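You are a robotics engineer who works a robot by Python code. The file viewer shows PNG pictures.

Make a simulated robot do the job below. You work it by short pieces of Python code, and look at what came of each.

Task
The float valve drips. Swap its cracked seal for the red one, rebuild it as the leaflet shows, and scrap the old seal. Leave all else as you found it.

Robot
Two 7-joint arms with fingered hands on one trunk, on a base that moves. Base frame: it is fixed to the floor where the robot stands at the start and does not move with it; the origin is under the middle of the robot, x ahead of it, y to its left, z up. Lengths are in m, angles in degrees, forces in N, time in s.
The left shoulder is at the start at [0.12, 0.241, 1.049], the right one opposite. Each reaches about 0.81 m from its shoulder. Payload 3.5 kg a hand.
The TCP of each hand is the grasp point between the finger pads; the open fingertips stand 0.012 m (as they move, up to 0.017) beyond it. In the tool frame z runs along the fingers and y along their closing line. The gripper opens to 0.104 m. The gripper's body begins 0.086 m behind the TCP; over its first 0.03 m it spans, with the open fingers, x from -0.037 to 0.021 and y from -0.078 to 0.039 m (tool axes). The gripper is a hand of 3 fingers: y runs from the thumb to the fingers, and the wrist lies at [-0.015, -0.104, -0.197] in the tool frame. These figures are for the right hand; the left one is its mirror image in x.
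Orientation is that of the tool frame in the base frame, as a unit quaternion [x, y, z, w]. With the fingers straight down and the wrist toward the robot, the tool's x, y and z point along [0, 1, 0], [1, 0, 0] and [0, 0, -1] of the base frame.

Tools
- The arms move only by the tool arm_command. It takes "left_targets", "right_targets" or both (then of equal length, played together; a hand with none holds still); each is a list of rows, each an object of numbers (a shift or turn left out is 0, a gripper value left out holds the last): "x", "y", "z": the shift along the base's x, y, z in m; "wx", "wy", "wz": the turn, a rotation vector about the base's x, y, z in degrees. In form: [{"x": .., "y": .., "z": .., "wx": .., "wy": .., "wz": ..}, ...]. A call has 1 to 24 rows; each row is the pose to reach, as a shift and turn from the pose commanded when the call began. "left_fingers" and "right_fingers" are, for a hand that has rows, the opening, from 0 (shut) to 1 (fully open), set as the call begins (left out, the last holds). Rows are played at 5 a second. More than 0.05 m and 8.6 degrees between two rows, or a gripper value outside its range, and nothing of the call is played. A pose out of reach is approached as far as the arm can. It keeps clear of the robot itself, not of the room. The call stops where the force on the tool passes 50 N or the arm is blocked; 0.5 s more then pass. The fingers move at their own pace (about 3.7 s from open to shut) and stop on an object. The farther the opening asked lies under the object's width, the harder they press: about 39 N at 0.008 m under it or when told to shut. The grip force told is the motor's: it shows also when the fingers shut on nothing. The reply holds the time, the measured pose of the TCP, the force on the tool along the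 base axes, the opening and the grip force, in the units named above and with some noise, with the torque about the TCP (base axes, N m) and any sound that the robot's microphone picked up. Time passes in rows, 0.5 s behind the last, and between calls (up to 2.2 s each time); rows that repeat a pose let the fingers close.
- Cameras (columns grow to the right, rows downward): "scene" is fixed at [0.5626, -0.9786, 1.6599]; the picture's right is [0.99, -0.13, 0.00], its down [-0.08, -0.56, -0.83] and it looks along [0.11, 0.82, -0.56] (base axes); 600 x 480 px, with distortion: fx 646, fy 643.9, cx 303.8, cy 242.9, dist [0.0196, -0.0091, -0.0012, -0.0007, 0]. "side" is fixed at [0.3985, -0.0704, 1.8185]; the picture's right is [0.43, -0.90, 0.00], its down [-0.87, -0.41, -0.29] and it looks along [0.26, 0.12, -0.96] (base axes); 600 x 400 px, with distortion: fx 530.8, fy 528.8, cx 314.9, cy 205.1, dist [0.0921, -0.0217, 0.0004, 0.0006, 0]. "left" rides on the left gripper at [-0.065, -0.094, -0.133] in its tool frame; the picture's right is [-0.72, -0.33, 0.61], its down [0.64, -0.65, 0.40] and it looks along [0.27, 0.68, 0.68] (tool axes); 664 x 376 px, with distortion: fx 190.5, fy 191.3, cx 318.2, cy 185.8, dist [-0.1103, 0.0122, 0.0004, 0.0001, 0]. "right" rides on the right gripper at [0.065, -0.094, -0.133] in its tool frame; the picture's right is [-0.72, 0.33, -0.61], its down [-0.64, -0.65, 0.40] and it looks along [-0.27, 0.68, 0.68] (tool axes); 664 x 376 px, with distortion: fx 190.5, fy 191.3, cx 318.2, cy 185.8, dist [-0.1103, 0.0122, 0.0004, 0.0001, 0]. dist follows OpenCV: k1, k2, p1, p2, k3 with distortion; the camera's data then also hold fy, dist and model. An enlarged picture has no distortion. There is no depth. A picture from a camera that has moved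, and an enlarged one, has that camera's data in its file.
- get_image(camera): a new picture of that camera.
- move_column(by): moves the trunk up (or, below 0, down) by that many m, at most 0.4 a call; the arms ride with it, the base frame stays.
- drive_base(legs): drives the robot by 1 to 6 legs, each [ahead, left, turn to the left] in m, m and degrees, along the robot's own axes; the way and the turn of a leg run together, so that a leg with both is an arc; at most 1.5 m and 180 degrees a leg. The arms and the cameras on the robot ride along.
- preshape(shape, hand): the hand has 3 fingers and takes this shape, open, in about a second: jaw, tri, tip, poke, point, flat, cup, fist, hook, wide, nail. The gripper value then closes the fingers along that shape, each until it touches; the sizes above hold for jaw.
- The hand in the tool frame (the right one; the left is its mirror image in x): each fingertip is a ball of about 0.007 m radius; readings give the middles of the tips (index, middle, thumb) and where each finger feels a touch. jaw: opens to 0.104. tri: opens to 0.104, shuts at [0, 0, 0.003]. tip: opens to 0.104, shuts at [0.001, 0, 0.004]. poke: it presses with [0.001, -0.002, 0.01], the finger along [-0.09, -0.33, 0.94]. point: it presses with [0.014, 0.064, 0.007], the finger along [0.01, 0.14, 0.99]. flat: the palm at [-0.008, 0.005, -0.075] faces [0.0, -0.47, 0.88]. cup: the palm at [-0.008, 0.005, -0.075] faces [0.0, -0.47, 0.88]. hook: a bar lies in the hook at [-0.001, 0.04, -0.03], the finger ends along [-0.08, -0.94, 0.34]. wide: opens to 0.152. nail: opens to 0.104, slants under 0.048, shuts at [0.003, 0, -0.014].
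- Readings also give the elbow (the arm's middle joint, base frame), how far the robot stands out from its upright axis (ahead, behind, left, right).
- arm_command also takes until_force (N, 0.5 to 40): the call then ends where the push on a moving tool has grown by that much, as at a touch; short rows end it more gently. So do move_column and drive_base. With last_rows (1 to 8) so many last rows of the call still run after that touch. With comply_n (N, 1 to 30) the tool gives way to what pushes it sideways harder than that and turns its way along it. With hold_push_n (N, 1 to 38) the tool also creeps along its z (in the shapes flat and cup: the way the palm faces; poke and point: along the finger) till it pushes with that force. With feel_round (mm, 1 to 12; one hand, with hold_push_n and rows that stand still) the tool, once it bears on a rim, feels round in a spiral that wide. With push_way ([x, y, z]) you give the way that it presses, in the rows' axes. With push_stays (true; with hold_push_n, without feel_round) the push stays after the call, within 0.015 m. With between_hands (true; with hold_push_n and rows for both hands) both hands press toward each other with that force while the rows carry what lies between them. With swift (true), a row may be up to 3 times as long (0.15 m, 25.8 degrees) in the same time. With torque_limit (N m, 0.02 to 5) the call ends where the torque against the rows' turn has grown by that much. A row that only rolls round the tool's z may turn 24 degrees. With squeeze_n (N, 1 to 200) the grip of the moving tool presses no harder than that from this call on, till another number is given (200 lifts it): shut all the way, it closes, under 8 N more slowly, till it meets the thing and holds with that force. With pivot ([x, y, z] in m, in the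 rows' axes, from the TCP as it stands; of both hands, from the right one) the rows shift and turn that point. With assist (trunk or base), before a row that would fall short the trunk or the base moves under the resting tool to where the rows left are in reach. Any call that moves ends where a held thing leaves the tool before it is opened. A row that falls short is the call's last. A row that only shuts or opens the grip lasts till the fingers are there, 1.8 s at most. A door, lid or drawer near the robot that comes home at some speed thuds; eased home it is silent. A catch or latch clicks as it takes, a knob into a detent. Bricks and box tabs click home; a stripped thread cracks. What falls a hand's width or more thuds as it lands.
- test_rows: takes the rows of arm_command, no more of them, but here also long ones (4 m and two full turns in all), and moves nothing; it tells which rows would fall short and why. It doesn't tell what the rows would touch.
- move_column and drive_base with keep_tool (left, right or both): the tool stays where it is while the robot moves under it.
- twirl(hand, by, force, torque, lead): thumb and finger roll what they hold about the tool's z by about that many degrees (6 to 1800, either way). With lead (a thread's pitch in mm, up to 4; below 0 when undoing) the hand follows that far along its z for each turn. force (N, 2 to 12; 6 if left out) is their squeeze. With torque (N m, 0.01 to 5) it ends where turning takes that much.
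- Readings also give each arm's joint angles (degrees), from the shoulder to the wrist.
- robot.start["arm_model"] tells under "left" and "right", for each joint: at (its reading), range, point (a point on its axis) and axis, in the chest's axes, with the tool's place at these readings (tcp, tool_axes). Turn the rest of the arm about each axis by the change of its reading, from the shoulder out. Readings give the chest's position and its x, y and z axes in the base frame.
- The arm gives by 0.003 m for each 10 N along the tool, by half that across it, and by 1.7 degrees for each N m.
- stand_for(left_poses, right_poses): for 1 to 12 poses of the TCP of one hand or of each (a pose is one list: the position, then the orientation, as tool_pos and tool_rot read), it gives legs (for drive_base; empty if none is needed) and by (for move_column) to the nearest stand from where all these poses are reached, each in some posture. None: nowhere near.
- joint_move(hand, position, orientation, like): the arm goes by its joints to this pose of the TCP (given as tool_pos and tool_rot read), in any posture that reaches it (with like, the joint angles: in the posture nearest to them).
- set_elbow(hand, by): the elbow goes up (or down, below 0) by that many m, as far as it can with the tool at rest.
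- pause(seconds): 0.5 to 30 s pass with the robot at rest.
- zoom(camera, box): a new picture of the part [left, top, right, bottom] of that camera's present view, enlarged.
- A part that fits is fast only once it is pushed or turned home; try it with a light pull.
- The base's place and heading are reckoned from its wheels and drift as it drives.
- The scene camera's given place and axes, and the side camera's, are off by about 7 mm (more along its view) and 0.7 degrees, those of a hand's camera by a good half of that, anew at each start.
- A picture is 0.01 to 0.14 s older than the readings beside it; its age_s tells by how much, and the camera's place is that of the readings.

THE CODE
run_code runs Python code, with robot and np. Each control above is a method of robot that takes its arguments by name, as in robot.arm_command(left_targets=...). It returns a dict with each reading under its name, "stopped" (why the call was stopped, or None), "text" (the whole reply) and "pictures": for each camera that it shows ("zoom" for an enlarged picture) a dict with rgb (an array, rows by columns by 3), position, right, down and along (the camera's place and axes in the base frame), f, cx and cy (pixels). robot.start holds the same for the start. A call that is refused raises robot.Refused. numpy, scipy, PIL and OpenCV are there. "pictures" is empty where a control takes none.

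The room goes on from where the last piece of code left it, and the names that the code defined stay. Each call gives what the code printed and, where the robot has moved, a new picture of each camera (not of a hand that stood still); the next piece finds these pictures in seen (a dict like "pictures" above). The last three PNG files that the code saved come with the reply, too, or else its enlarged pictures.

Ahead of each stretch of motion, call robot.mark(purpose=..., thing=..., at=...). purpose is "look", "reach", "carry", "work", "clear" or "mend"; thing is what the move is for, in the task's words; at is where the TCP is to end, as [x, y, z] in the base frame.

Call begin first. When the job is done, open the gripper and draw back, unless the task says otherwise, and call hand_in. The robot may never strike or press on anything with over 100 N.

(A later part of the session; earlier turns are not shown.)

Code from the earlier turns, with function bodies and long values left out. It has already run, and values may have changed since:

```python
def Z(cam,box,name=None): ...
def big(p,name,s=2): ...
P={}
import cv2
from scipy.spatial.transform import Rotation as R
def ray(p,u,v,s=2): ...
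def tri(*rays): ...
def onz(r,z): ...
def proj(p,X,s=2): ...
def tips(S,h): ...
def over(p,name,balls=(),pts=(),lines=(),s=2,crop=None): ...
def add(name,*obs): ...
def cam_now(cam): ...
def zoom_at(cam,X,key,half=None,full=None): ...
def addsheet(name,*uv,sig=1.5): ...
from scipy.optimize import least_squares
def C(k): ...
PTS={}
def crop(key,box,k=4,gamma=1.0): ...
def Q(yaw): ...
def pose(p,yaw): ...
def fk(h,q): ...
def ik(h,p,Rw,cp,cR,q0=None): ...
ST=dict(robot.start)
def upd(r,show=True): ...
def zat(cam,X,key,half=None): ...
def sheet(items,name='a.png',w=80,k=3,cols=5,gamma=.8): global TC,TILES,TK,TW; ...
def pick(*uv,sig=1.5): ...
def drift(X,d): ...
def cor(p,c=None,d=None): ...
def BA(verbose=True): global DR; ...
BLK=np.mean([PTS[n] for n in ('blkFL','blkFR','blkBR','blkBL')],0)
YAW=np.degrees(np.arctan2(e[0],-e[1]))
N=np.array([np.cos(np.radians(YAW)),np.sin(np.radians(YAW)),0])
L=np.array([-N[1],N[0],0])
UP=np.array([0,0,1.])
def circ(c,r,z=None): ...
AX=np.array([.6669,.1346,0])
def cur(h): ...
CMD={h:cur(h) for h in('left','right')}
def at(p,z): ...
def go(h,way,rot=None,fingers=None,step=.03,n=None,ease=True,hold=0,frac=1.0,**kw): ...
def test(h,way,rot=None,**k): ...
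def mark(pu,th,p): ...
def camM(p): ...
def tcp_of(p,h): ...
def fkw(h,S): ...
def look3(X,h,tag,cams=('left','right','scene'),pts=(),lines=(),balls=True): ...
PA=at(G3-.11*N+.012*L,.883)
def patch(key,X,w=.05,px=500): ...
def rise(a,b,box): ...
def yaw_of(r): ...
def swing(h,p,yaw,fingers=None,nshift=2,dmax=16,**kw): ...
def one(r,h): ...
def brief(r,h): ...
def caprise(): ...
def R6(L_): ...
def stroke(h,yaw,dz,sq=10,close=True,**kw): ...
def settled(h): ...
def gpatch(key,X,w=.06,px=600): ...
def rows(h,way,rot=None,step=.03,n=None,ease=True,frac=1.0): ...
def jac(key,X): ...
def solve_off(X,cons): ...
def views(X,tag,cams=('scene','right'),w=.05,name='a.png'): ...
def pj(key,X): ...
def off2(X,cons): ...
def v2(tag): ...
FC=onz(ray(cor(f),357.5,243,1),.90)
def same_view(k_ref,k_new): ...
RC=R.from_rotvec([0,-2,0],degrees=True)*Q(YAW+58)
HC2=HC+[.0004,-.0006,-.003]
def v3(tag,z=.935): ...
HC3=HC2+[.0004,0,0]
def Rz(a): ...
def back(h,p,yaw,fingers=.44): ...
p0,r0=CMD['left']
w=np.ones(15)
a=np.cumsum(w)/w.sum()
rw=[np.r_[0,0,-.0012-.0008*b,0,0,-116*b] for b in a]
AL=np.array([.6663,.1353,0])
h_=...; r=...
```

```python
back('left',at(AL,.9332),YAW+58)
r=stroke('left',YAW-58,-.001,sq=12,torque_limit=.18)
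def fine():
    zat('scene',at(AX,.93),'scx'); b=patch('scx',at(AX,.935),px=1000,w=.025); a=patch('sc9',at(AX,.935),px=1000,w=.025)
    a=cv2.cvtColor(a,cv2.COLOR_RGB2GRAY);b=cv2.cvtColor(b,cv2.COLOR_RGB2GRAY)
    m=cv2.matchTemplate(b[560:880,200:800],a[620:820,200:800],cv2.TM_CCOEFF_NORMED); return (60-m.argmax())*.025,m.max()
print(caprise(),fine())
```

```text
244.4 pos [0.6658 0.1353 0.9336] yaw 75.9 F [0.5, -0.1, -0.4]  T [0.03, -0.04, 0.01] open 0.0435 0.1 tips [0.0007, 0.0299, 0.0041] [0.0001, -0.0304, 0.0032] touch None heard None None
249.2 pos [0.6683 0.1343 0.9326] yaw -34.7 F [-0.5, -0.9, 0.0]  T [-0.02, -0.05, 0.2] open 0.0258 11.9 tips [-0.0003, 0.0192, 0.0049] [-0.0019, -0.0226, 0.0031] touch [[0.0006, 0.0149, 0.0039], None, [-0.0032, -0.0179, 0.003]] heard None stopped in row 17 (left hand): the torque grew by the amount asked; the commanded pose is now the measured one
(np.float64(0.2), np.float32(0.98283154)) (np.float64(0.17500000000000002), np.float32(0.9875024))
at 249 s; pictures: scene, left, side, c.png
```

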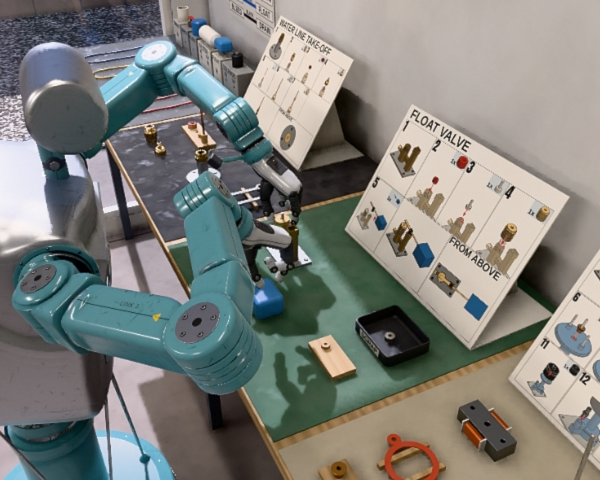

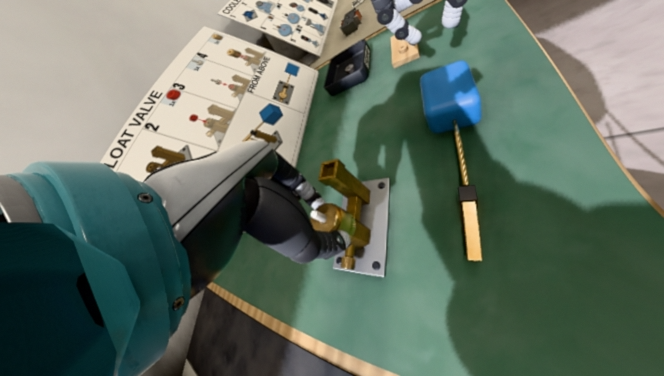

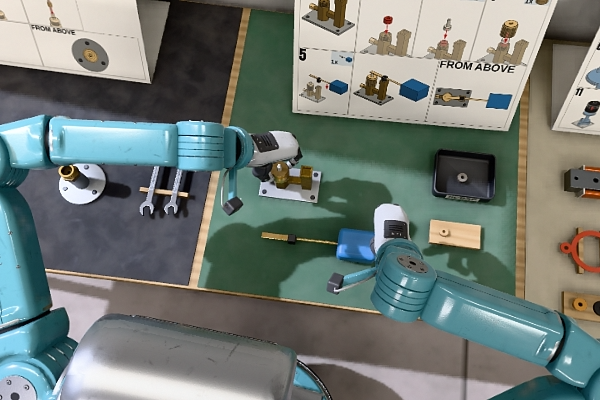

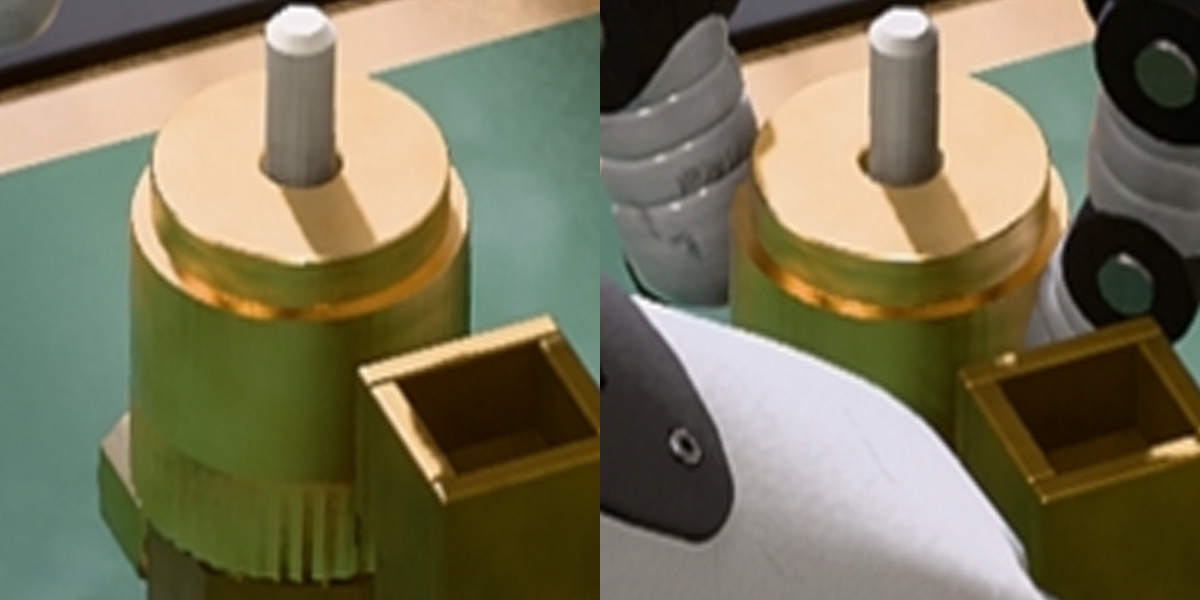

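```python
a,b=settled('left'); CMD['left']=((a+cur('left')[0])/2,Q(yaw_of(cur('left')[1])))
p0,r0=CMD['left']; tgt=at(AX+[-.0004,.0003,0],.9322); dy=YAW+15-yaw_of(r0); w=np.array([4,8,13,16,13,8,4.])
rw=[np.zeros(6)]+[np.r_[(tgt-p0)*min(1,(i+1)/2),0,0,b] for i,b in enumerate(np.cumsum(w)/w.sum()*dy)]
r=upd(robot.arm_command(left_targets=R6(rw),left_fingers=.43),False); one(r,'left'); CMD['left']=(tgt,Q(YAW+15))
rw=[np.zeros(6)]*3+[np.r_[0,0,0,0,0,-b] for b in np.arange(1,11)*4.]
r=upd(robot.arm_command(left_targets=R6(rw),left_fingers=0,squeeze_n=16,torque_limit=.34),False); one(r,'left')
CMD['left']=(tgt,Q(YAW-25)) if not r['stopped'] else (cur('left')[0],Q(yaw_of(cur('left')[1])))
print(caprise(),fine())
```

```text
left settled [0.6679 0.1336 0.9311] yaw -34.8 z [ 0.0056 -0.0041 -1.    ] CMD [0.6663 0.1353 0.9326]
252.0 pos [0.6653 0.1359 0.9317] yaw 32.8 F [0.1, 0.5, 0.5]  T [0.0, -0.02, -0.01] open 0.0465 0.1 tips [-0.0002, 0.0295, 0.0039] [-0.0003, -0.0309, 0.0035] touch None heard None None
256.4 pos [0.6657 0.1356 0.9315] yaw 9.7 F [-0.3, -1.0, -0.2]  T [0.01, -0.02, 0.34] open 0.0276 16.0 tips [-0.0002, 0.0214, 0.0045] [-0.0031, -0.0213, 0.0032] touch [[-0.001, 0.0167, 0.0041], None, [-0.0022, -0.0156, 0.0032]] heard None stopped in row 10 (left hand): the torque grew by the amount asked; the commanded pose is now the measured one
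(np.float64(-0.1), np.float32(0.8799536)) (np.float64(-0.025), np.float32(0.9020524))
at 256 s; pictures: scene, left, side, c.png
```

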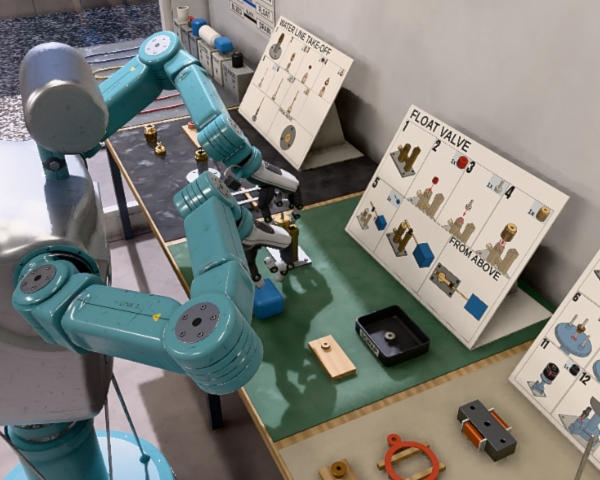

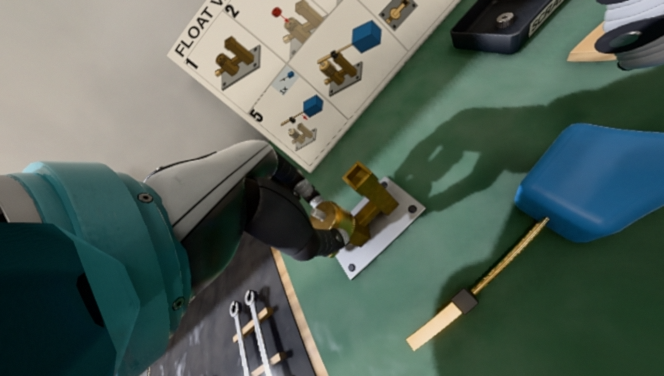

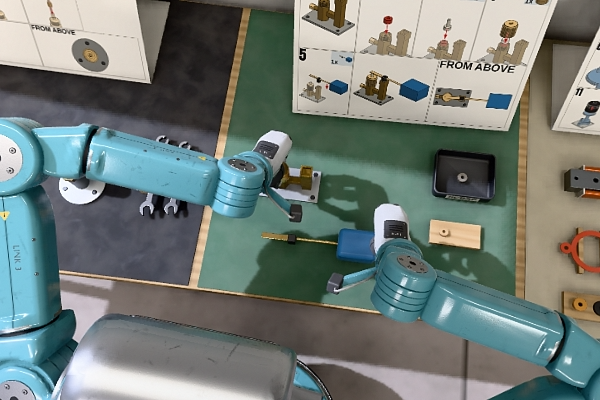

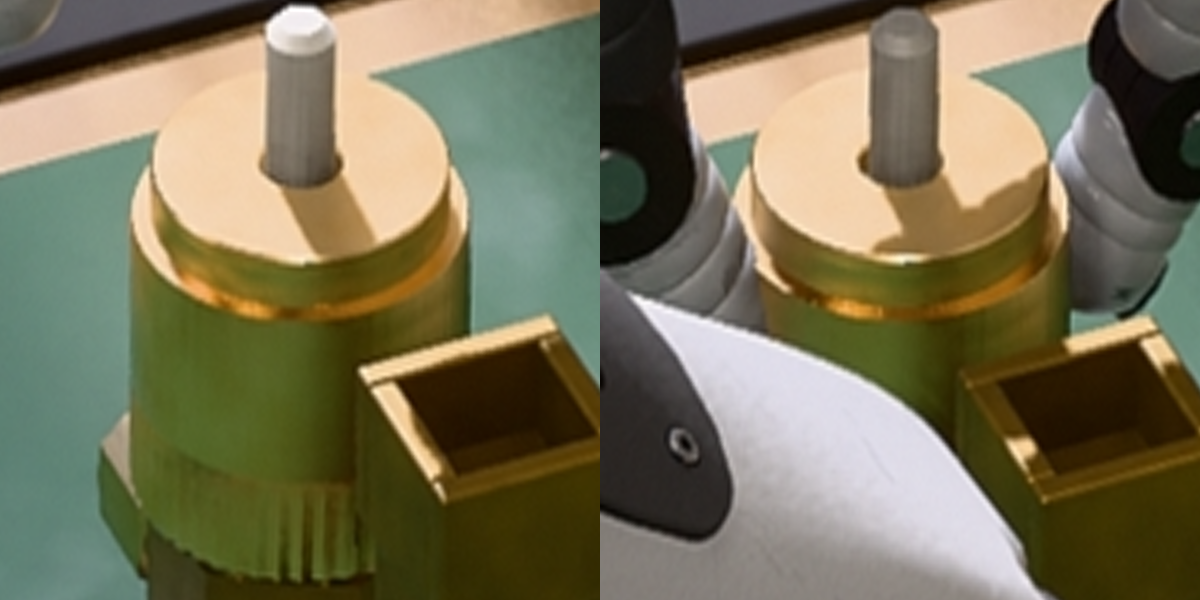

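```python
p0=CMD['left'][0]; WL=at(AX+.09*L,.99)
mark('clear','cap',WL)
r=go('left',[p0],n=1,fingers=.45)
r=go('left',[at(p0,.96),at(p0+.012*L,.983),WL],Q(YAW-5),n=8)
print(caprise(),fine())
XB=at(PA,.885)
zat('side',XB-.03*L,'si40'); zat('left',XB,'le40'); zat('right',XB,'ri40',70); zat('right',FC-[0,0,.02],'ri40f',90)
big(P['si40'],'a.png'); big(P['ri40'],'b.png')
```

```text
257.9 pos [0.6657 0.1356 0.9317] yaw 9.3 F [0.5, -0.4, 1.0] [-0.25, -0.23, -0.17] T [-0.01, 0.03, -0.02] open 0.0465 0.0 tips [0.0002, 0.0307, 0.0048] [-0.0009, -0.0325, 0.0027] touch None heard None None
err mm [0.  0.  0.2] deg [ 0.13 -0.56 -0.32]
260.0 pos [0.6385 0.2211 0.9894] yaw 12.3 F [-0.1, -0.3, 0.8]  T [-0.03, 0.01, -0.02] open 0.0465 0.1 tips [0.0002, 0.0307, 0.0048] [-0.0009, -0.0325, 0.0027] touch None heard None None
err mm [-0.9  0.8 -0.6] deg [ 0.48 -0.68 -0.43]
(np.float64(0.0), np.float32(0.89743966)) (np.float64(-0.25), np.float32(0.6540797))
at 260 s; pictures: scene, left, side, c.png, a.png, b.png
```

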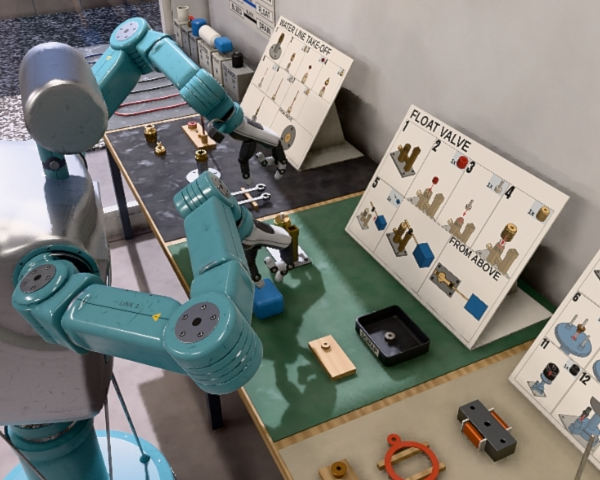

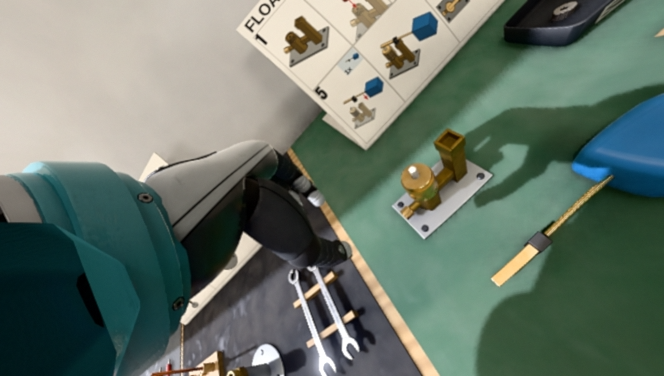

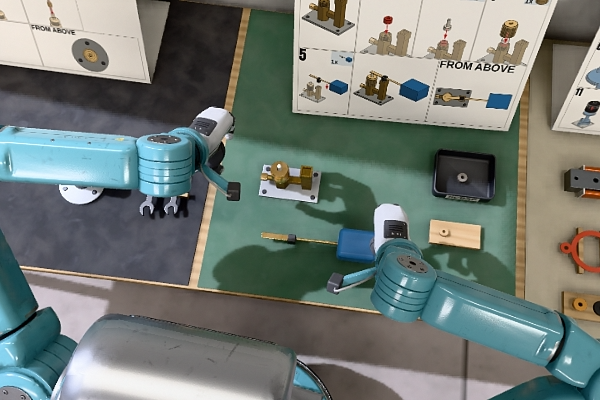

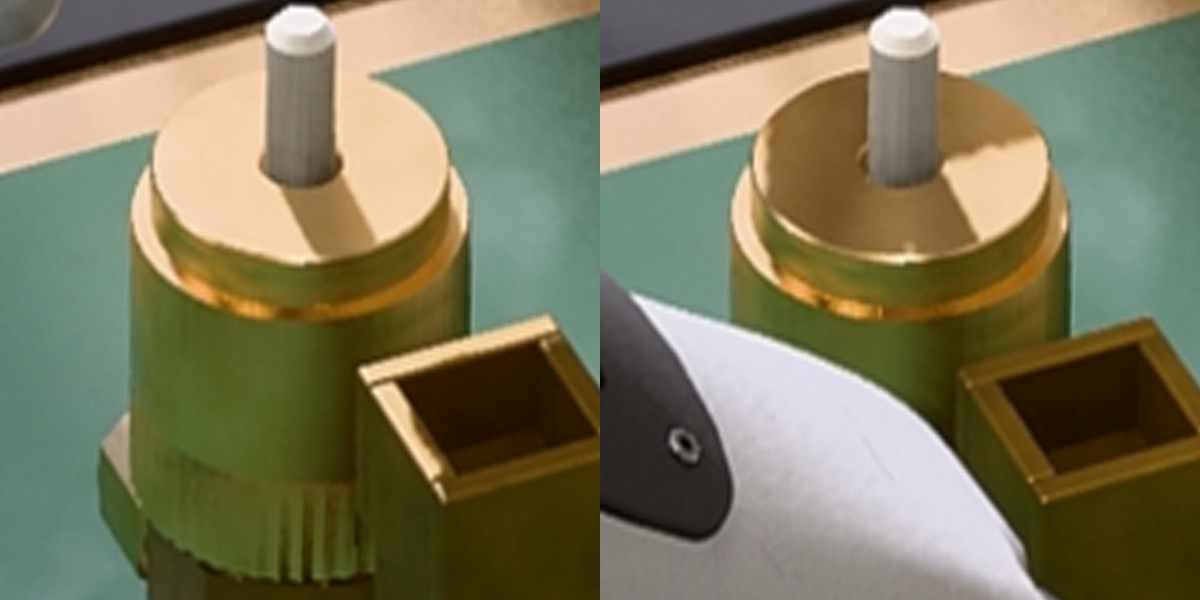

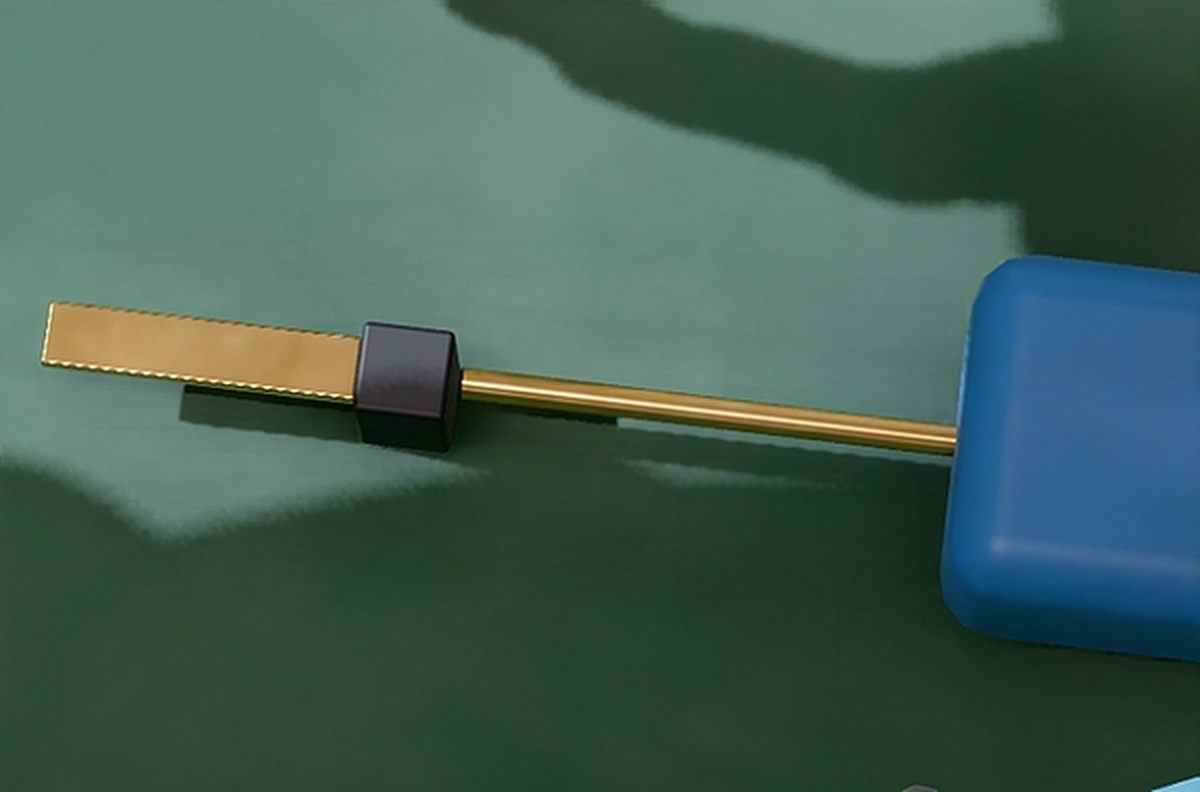

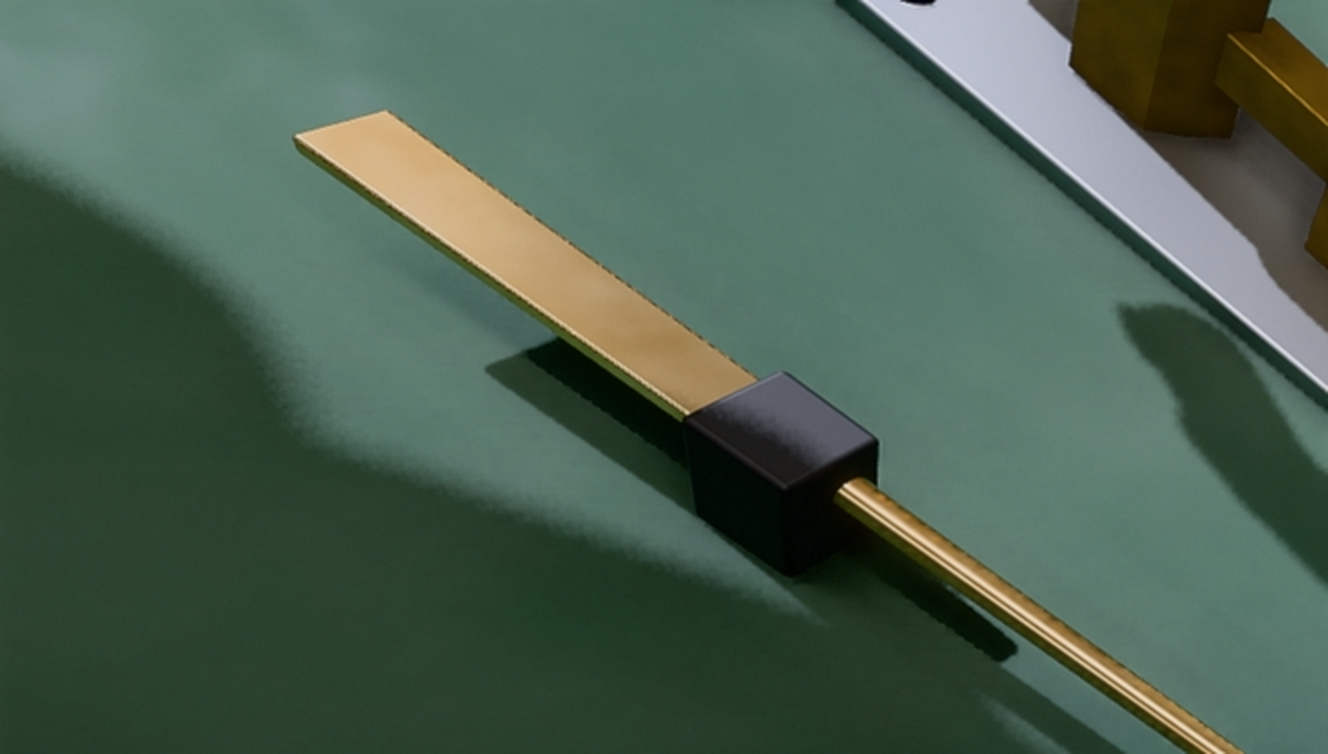

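```python
B0=np.array([N,L,UP]).T
MOD={k:B0.T@(PTS[k]-BLK) for k in ('blkFL','blkFR','blkBR','blkBL','tipF','tipB')}; print(MOD)
MOD={'blkFL':[-.0066,.0066,0],'blkFR':[-.0066,-.0066,0],'blkBR':[.0066,-.0066,0],'blkBL':[.0066,.0066,0],'tipF':[-.0047,.0549,-.0026],'tipB':[.0047,.0549,-.0026]}
def fit_arm(obs,x0,cams=None):
    cc=cams or {k:C(k) for k in {o[1] for o in obs}}
    def f(x):
        Rm=R.from_rotvec(x[3:]).as_matrix()@B0
        return np.concatenate([proj(cc[k],x[:3]+Rm@MOD[n])-[u,v] for n,k,u,v in obs])
    s=least_squares(f,np.r_[x0,0,0,0],x_scale=.001,loss='soft_l1',f_scale=3); print('pos',s.x[:3],'rot(N,L,Z) deg',np.degrees(B0.T@s.x[3:]),'res',np.round(s.fun,0))
    return s.x[:3],R.from_rotvec(s.x[3:]).as_matrix()@B0
obs=[('tipF','si40',42,363),('tipB','si40',50,301),('blkBL','si40',364,322),('blkBR','si40',453,329),('blkFR','si40',441,418),('blkFL','si40',355,410),
('tipF','ri40',294,136),('tipB','ri40',387,110),('blkBL','ri40',783,372),('blkBR','ri40',878,440),('blkFR','ri40',785,490),('blkFL','ri40',684,419)]
ap,aR=fit_arm(obs,XB)
def loc(X): return aR.T@(X-ap)
print('peg bottom',loc(tri(ray(C('si40'),446,451),ray(C('ri40'),791,577))[0]))
def boxl(p,Rm,lo,hi):
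    import itertools
    V=[np.array(v) for v in itertools.product(*zip(lo,hi))]
    return [[p+Rm@a,p+Rm@b] for i,a in enumerate(V) for b in V[i+1:] if (a!=b).sum()==1]
FLO,FHI=[-.026,-.152,-.023],[.026,-.086,.015]
zat('scene',FC-[0,0,.02],'sc40')
for k,n in (('ri40f','a.png'),('si40','b.png')): over(C(k),n,lines=boxl(ap,aR,FLO,FHI))
over(C('s_valve'),'c.png',lines=boxl(BLK,B0,FLO,FHI))
```

```text
{'blkFL': array([-0.0065,  0.0066, -0.0001]), 'blkFR': array([-0.0066, -0.0067, -0.    ]), 'blkBR': array([ 0.0065, -0.0067,  0.0002]), 'blkBL': array([ 0.0066,  0.0067, -0.    ]), 'tipF': array([-0.0046,  0.0548, -0.0027]), 'tipB': array([ 0.0048,  0.0549, -0.0026])}
pos [0.5748 0.0683 0.8805] rot(N,L,Z) deg [1.8476 0.0206 1.2019] res [ 2. -5.  2. -3.  3. -4.  0. -1.  2. -6.  2. -8. -1.  1. -3.  1. -4.  0. -5.  1. -2.  1. -1.  1.]
peg bottom [-0.007  -0.0073 -0.0236]
at 260 s; pictures: a.png, b.png, c.png
```

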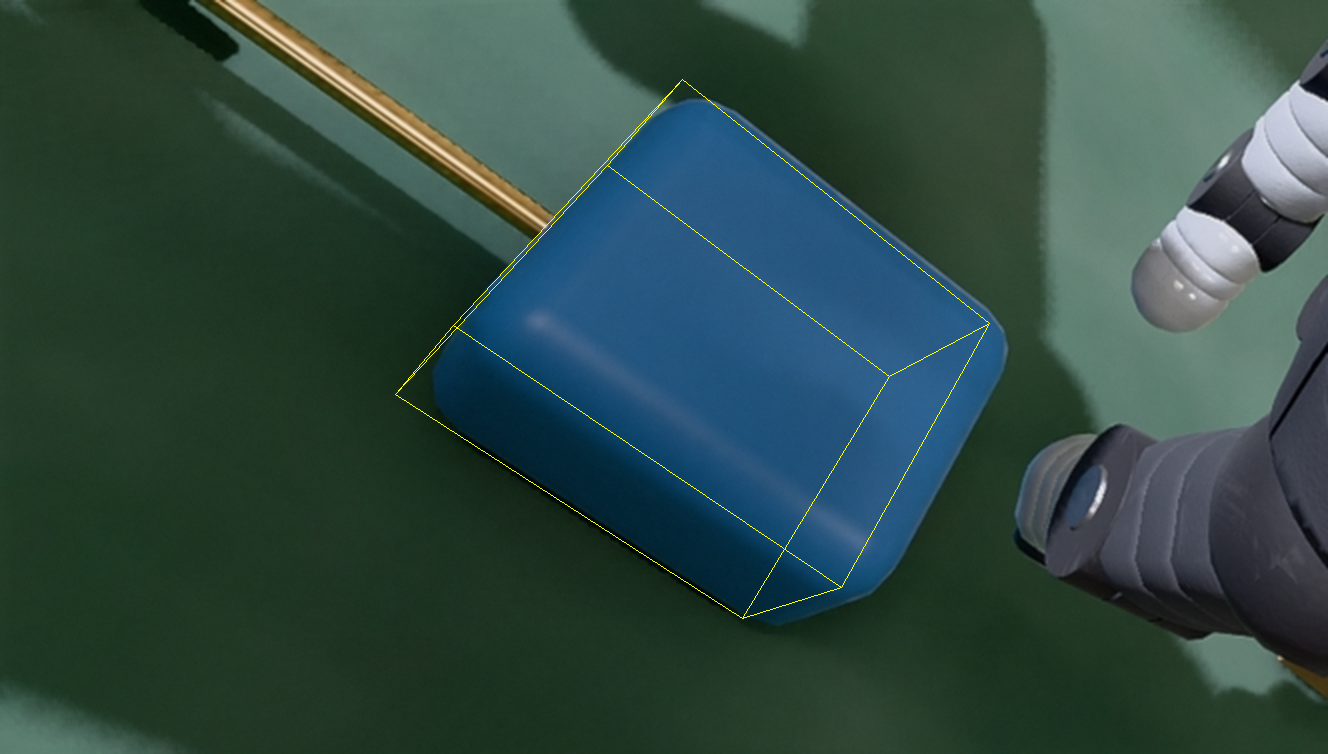

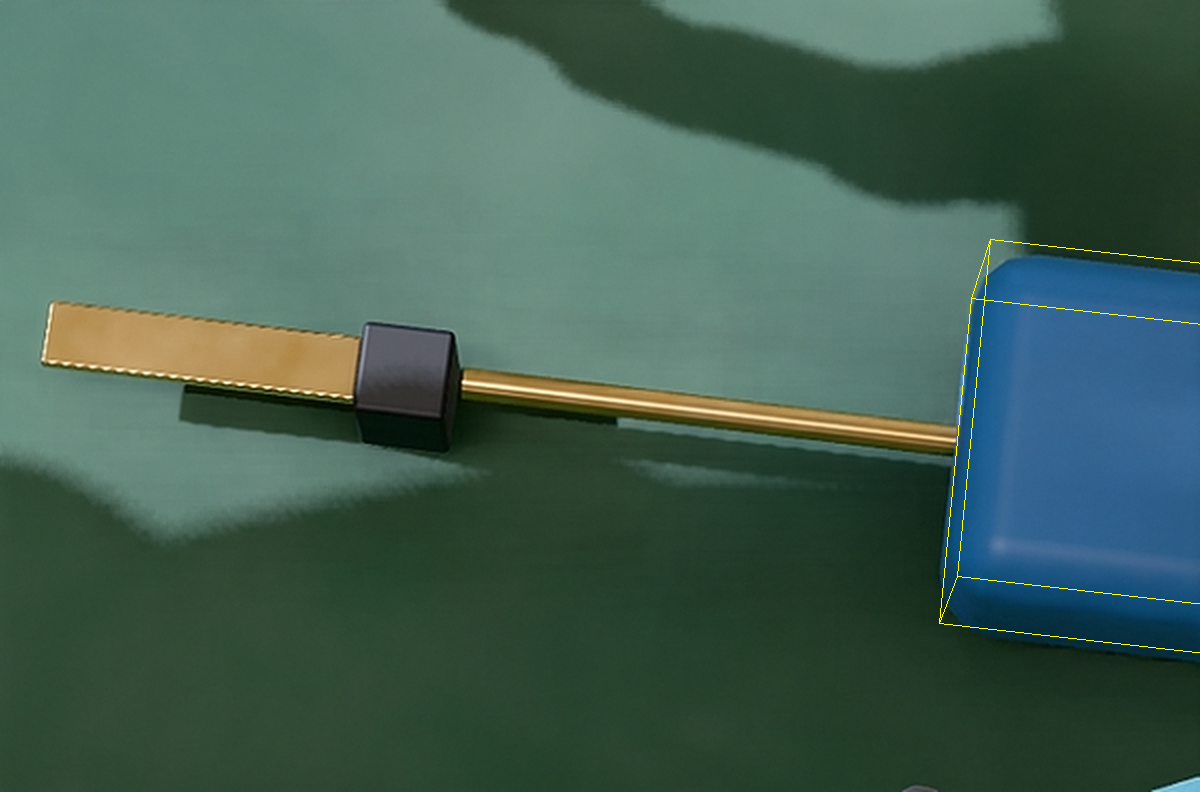

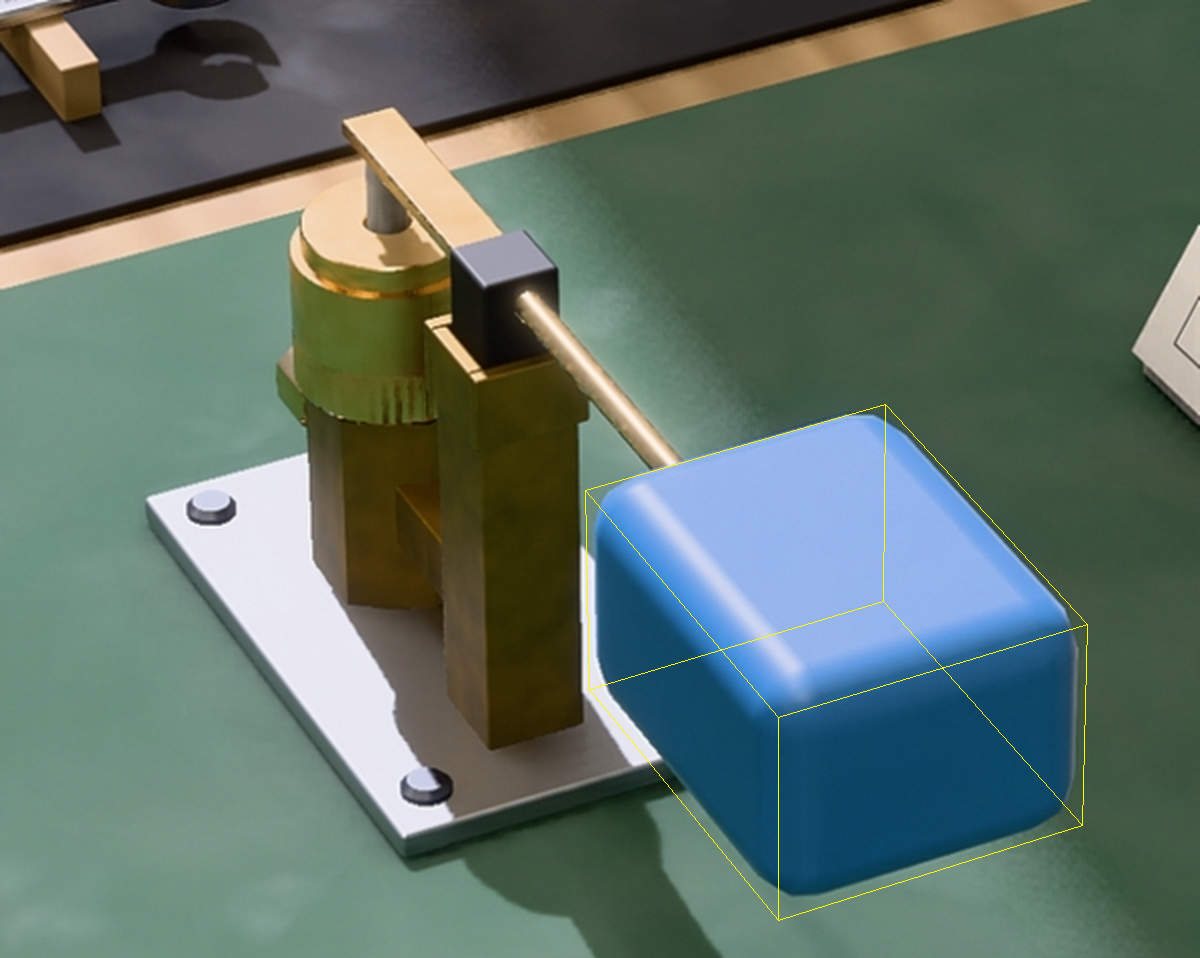

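```python
w=np.array([onz(ray(C('si40'),u,v),.885+MOD[n][2]) for n,k,u,v in obs if k=='si40']); ap=w[2:].mean(0)
rod=onz(ray(C('si40'),955,440),.881); e=w[:2].mean(0)-rod; YA=np.degrees(np.arctan2(-e[0],e[1])); print(ap,YA)
aR=Rz(YA).as_matrix()
GF=at(ap+aR@[0,-.108,0]+[.0003,0,0],.8885); print(GF)
mark('reach','float arm',GF)
r=upd(robot.preshape(shape='jaw',hand='right'),False); brief(r,'right')
r=go('right',[at(GF,.925),GF],Q(YA),n=8,fingers=.66)
settled('right')
zat('right',at(GF,.885),'ri41',90); over(C('ri41'),'a.png',balls=[(t,.007) for t in tips(ST,'right')],lines=boxl(ap,aR,FLO,[.026,-.086,.017]))
zat('side',at(GF,.885),'si41'); over(C('si41'),'b.png',balls=[(t,.007) for t in tips(ST,'right')],lines=boxl(ap,aR,FLO,[.026,-.086,.017]))
```

```text
[0.5731 0.0676 0.885 ] 18.350461678073216
[ 0.6074 -0.0349  0.8885]
260.9 pos [ 0.6213 -0.0786  0.9535] yaw 17.8 F [0.0, -0.2, -0.5]  T [-0.01, -0.03, 0.01] open 0.096 0.2 tips [0.0059, 0.0561, 0.0042] [0.0004, -0.0587, 0.0027] touch None heard None None
262.8 pos [ 0.6062 -0.0357  0.8882] yaw 18.1 F [1.1, 0.1, 0.6]  T [0.04, 0.01, 0.01] open 0.0685 0.1 tips [0.0067, 0.0415, 0.0039] [0.0005, -0.0427, 0.0025] touch None heard None None
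err mm [-1.2 -0.8 -0.3] deg [ 0.07  0.09 -0.21]
right settled [ 0.6065 -0.0388  0.8873] yaw 18.3 z [-0.001 -0.001 -1.   ] CMD [ 0.6074 -0.0349  0.8885]
at 263 s; pictures: scene, right, side, a.png, b.png
```

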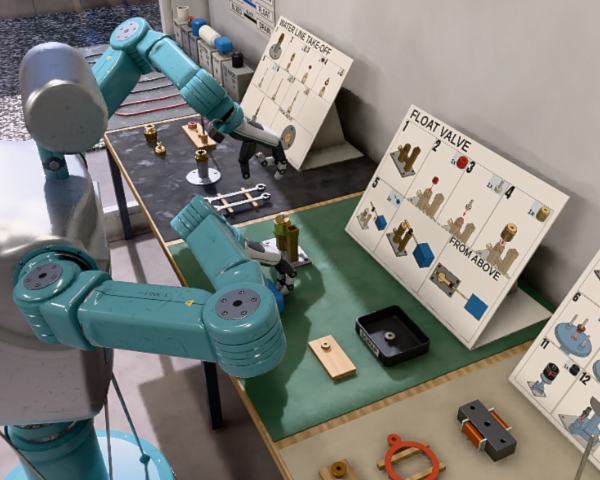

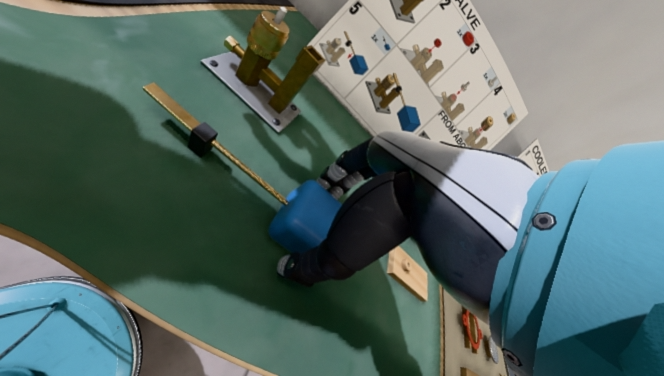

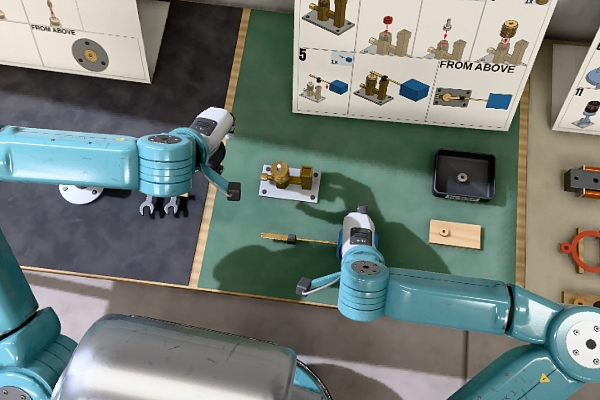

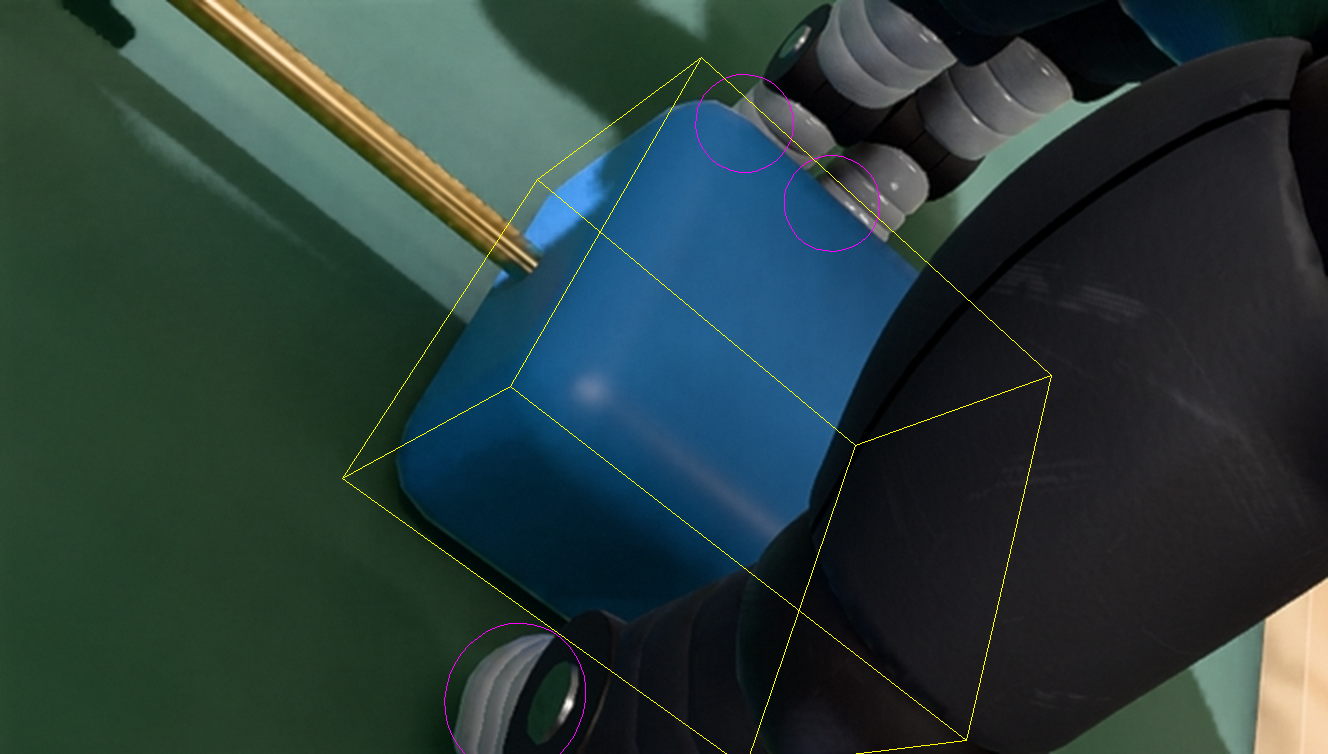

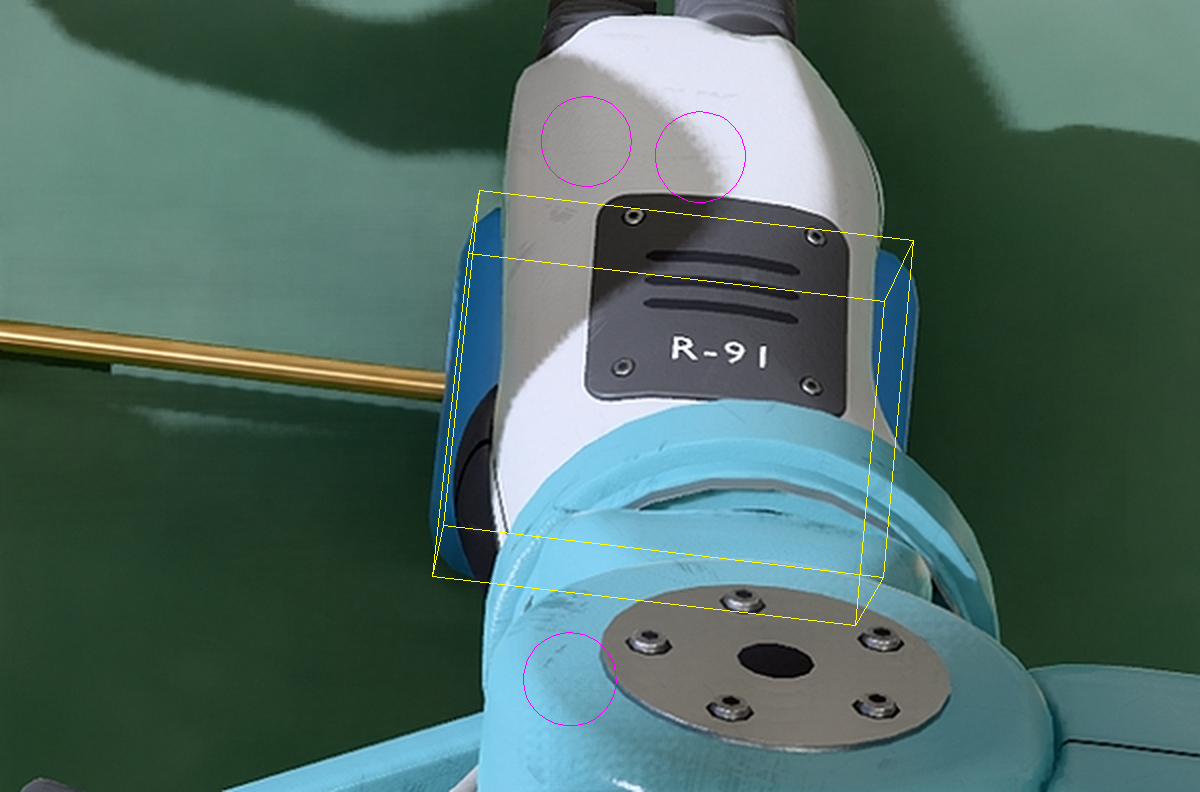

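```python
r=go('right',[GF],n=1,hold=2,fingers=0,squeeze_n=14)
mark('carry','float arm',at(BLK-.108*L,.963))
UPF=at(GF+.04*N+.0*L,.992)
r=go('right',[at(GF,.92),at(GF+.01*N,.965),UPF],n=8)
settled('right')
XB2=ap+(UPF-GF)
zat('side',XB2-.02*L,'si42'); zat('left',XB2+.02*L,'le42',70); zat('right',XB2+.02*L,'ri42',80)
for k,n in (('si42','a.png'),('le42','b.png'),('ri42','c.png')): over(C(k),n,pts=[XB2+aR@m for m in MOD.values()])
```

```text
264.5 pos [ 0.6062 -0.0356  0.8881] yaw 18.3 F [0.6, 0.0, 0.1] [0.1, -0.17, -0.11] T [0.02, -0.01, -0.02] open 0.048 14.2 tips [0.0057, 0.0306, 0.0037] [0.0001, -0.0332, 0.0025] touch [[0.0062, 0.0264, 0.0042], [-0.0114, 0.0276, 0.0039], [-0.0001, -0.0276, 0.0025]] heard None None
err mm [-1.2 -0.7 -0.4] deg [ 0.    0.   -0.05]
266.6 pos [ 0.646  -0.0246  0.9904] yaw 18.1 F [-1.1, -0.9, -0.8]  T [0.01, -0.01, 0.0] open 0.0473 13.9 tips [0.0057, 0.0306, 0.0037] [0.0001, -0.0332, 0.0025] touch [[0.006, 0.0264, 0.0046], [-0.0115, 0.0263, 0.0041], [-0.0004, -0.0284, 0.0033]] heard None None
err mm [ 0.5 -1.9 -1.6] deg [ 0.07  0.09 -0.21]
right settled [ 0.645  -0.0248  0.9895] yaw 18.4 z [-0.0031  0.002  -1.    ] CMD [ 0.6455 -0.0227  0.992 ]
at 267 s; pictures: scene, right, side, a.png, b.png, c.png
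```

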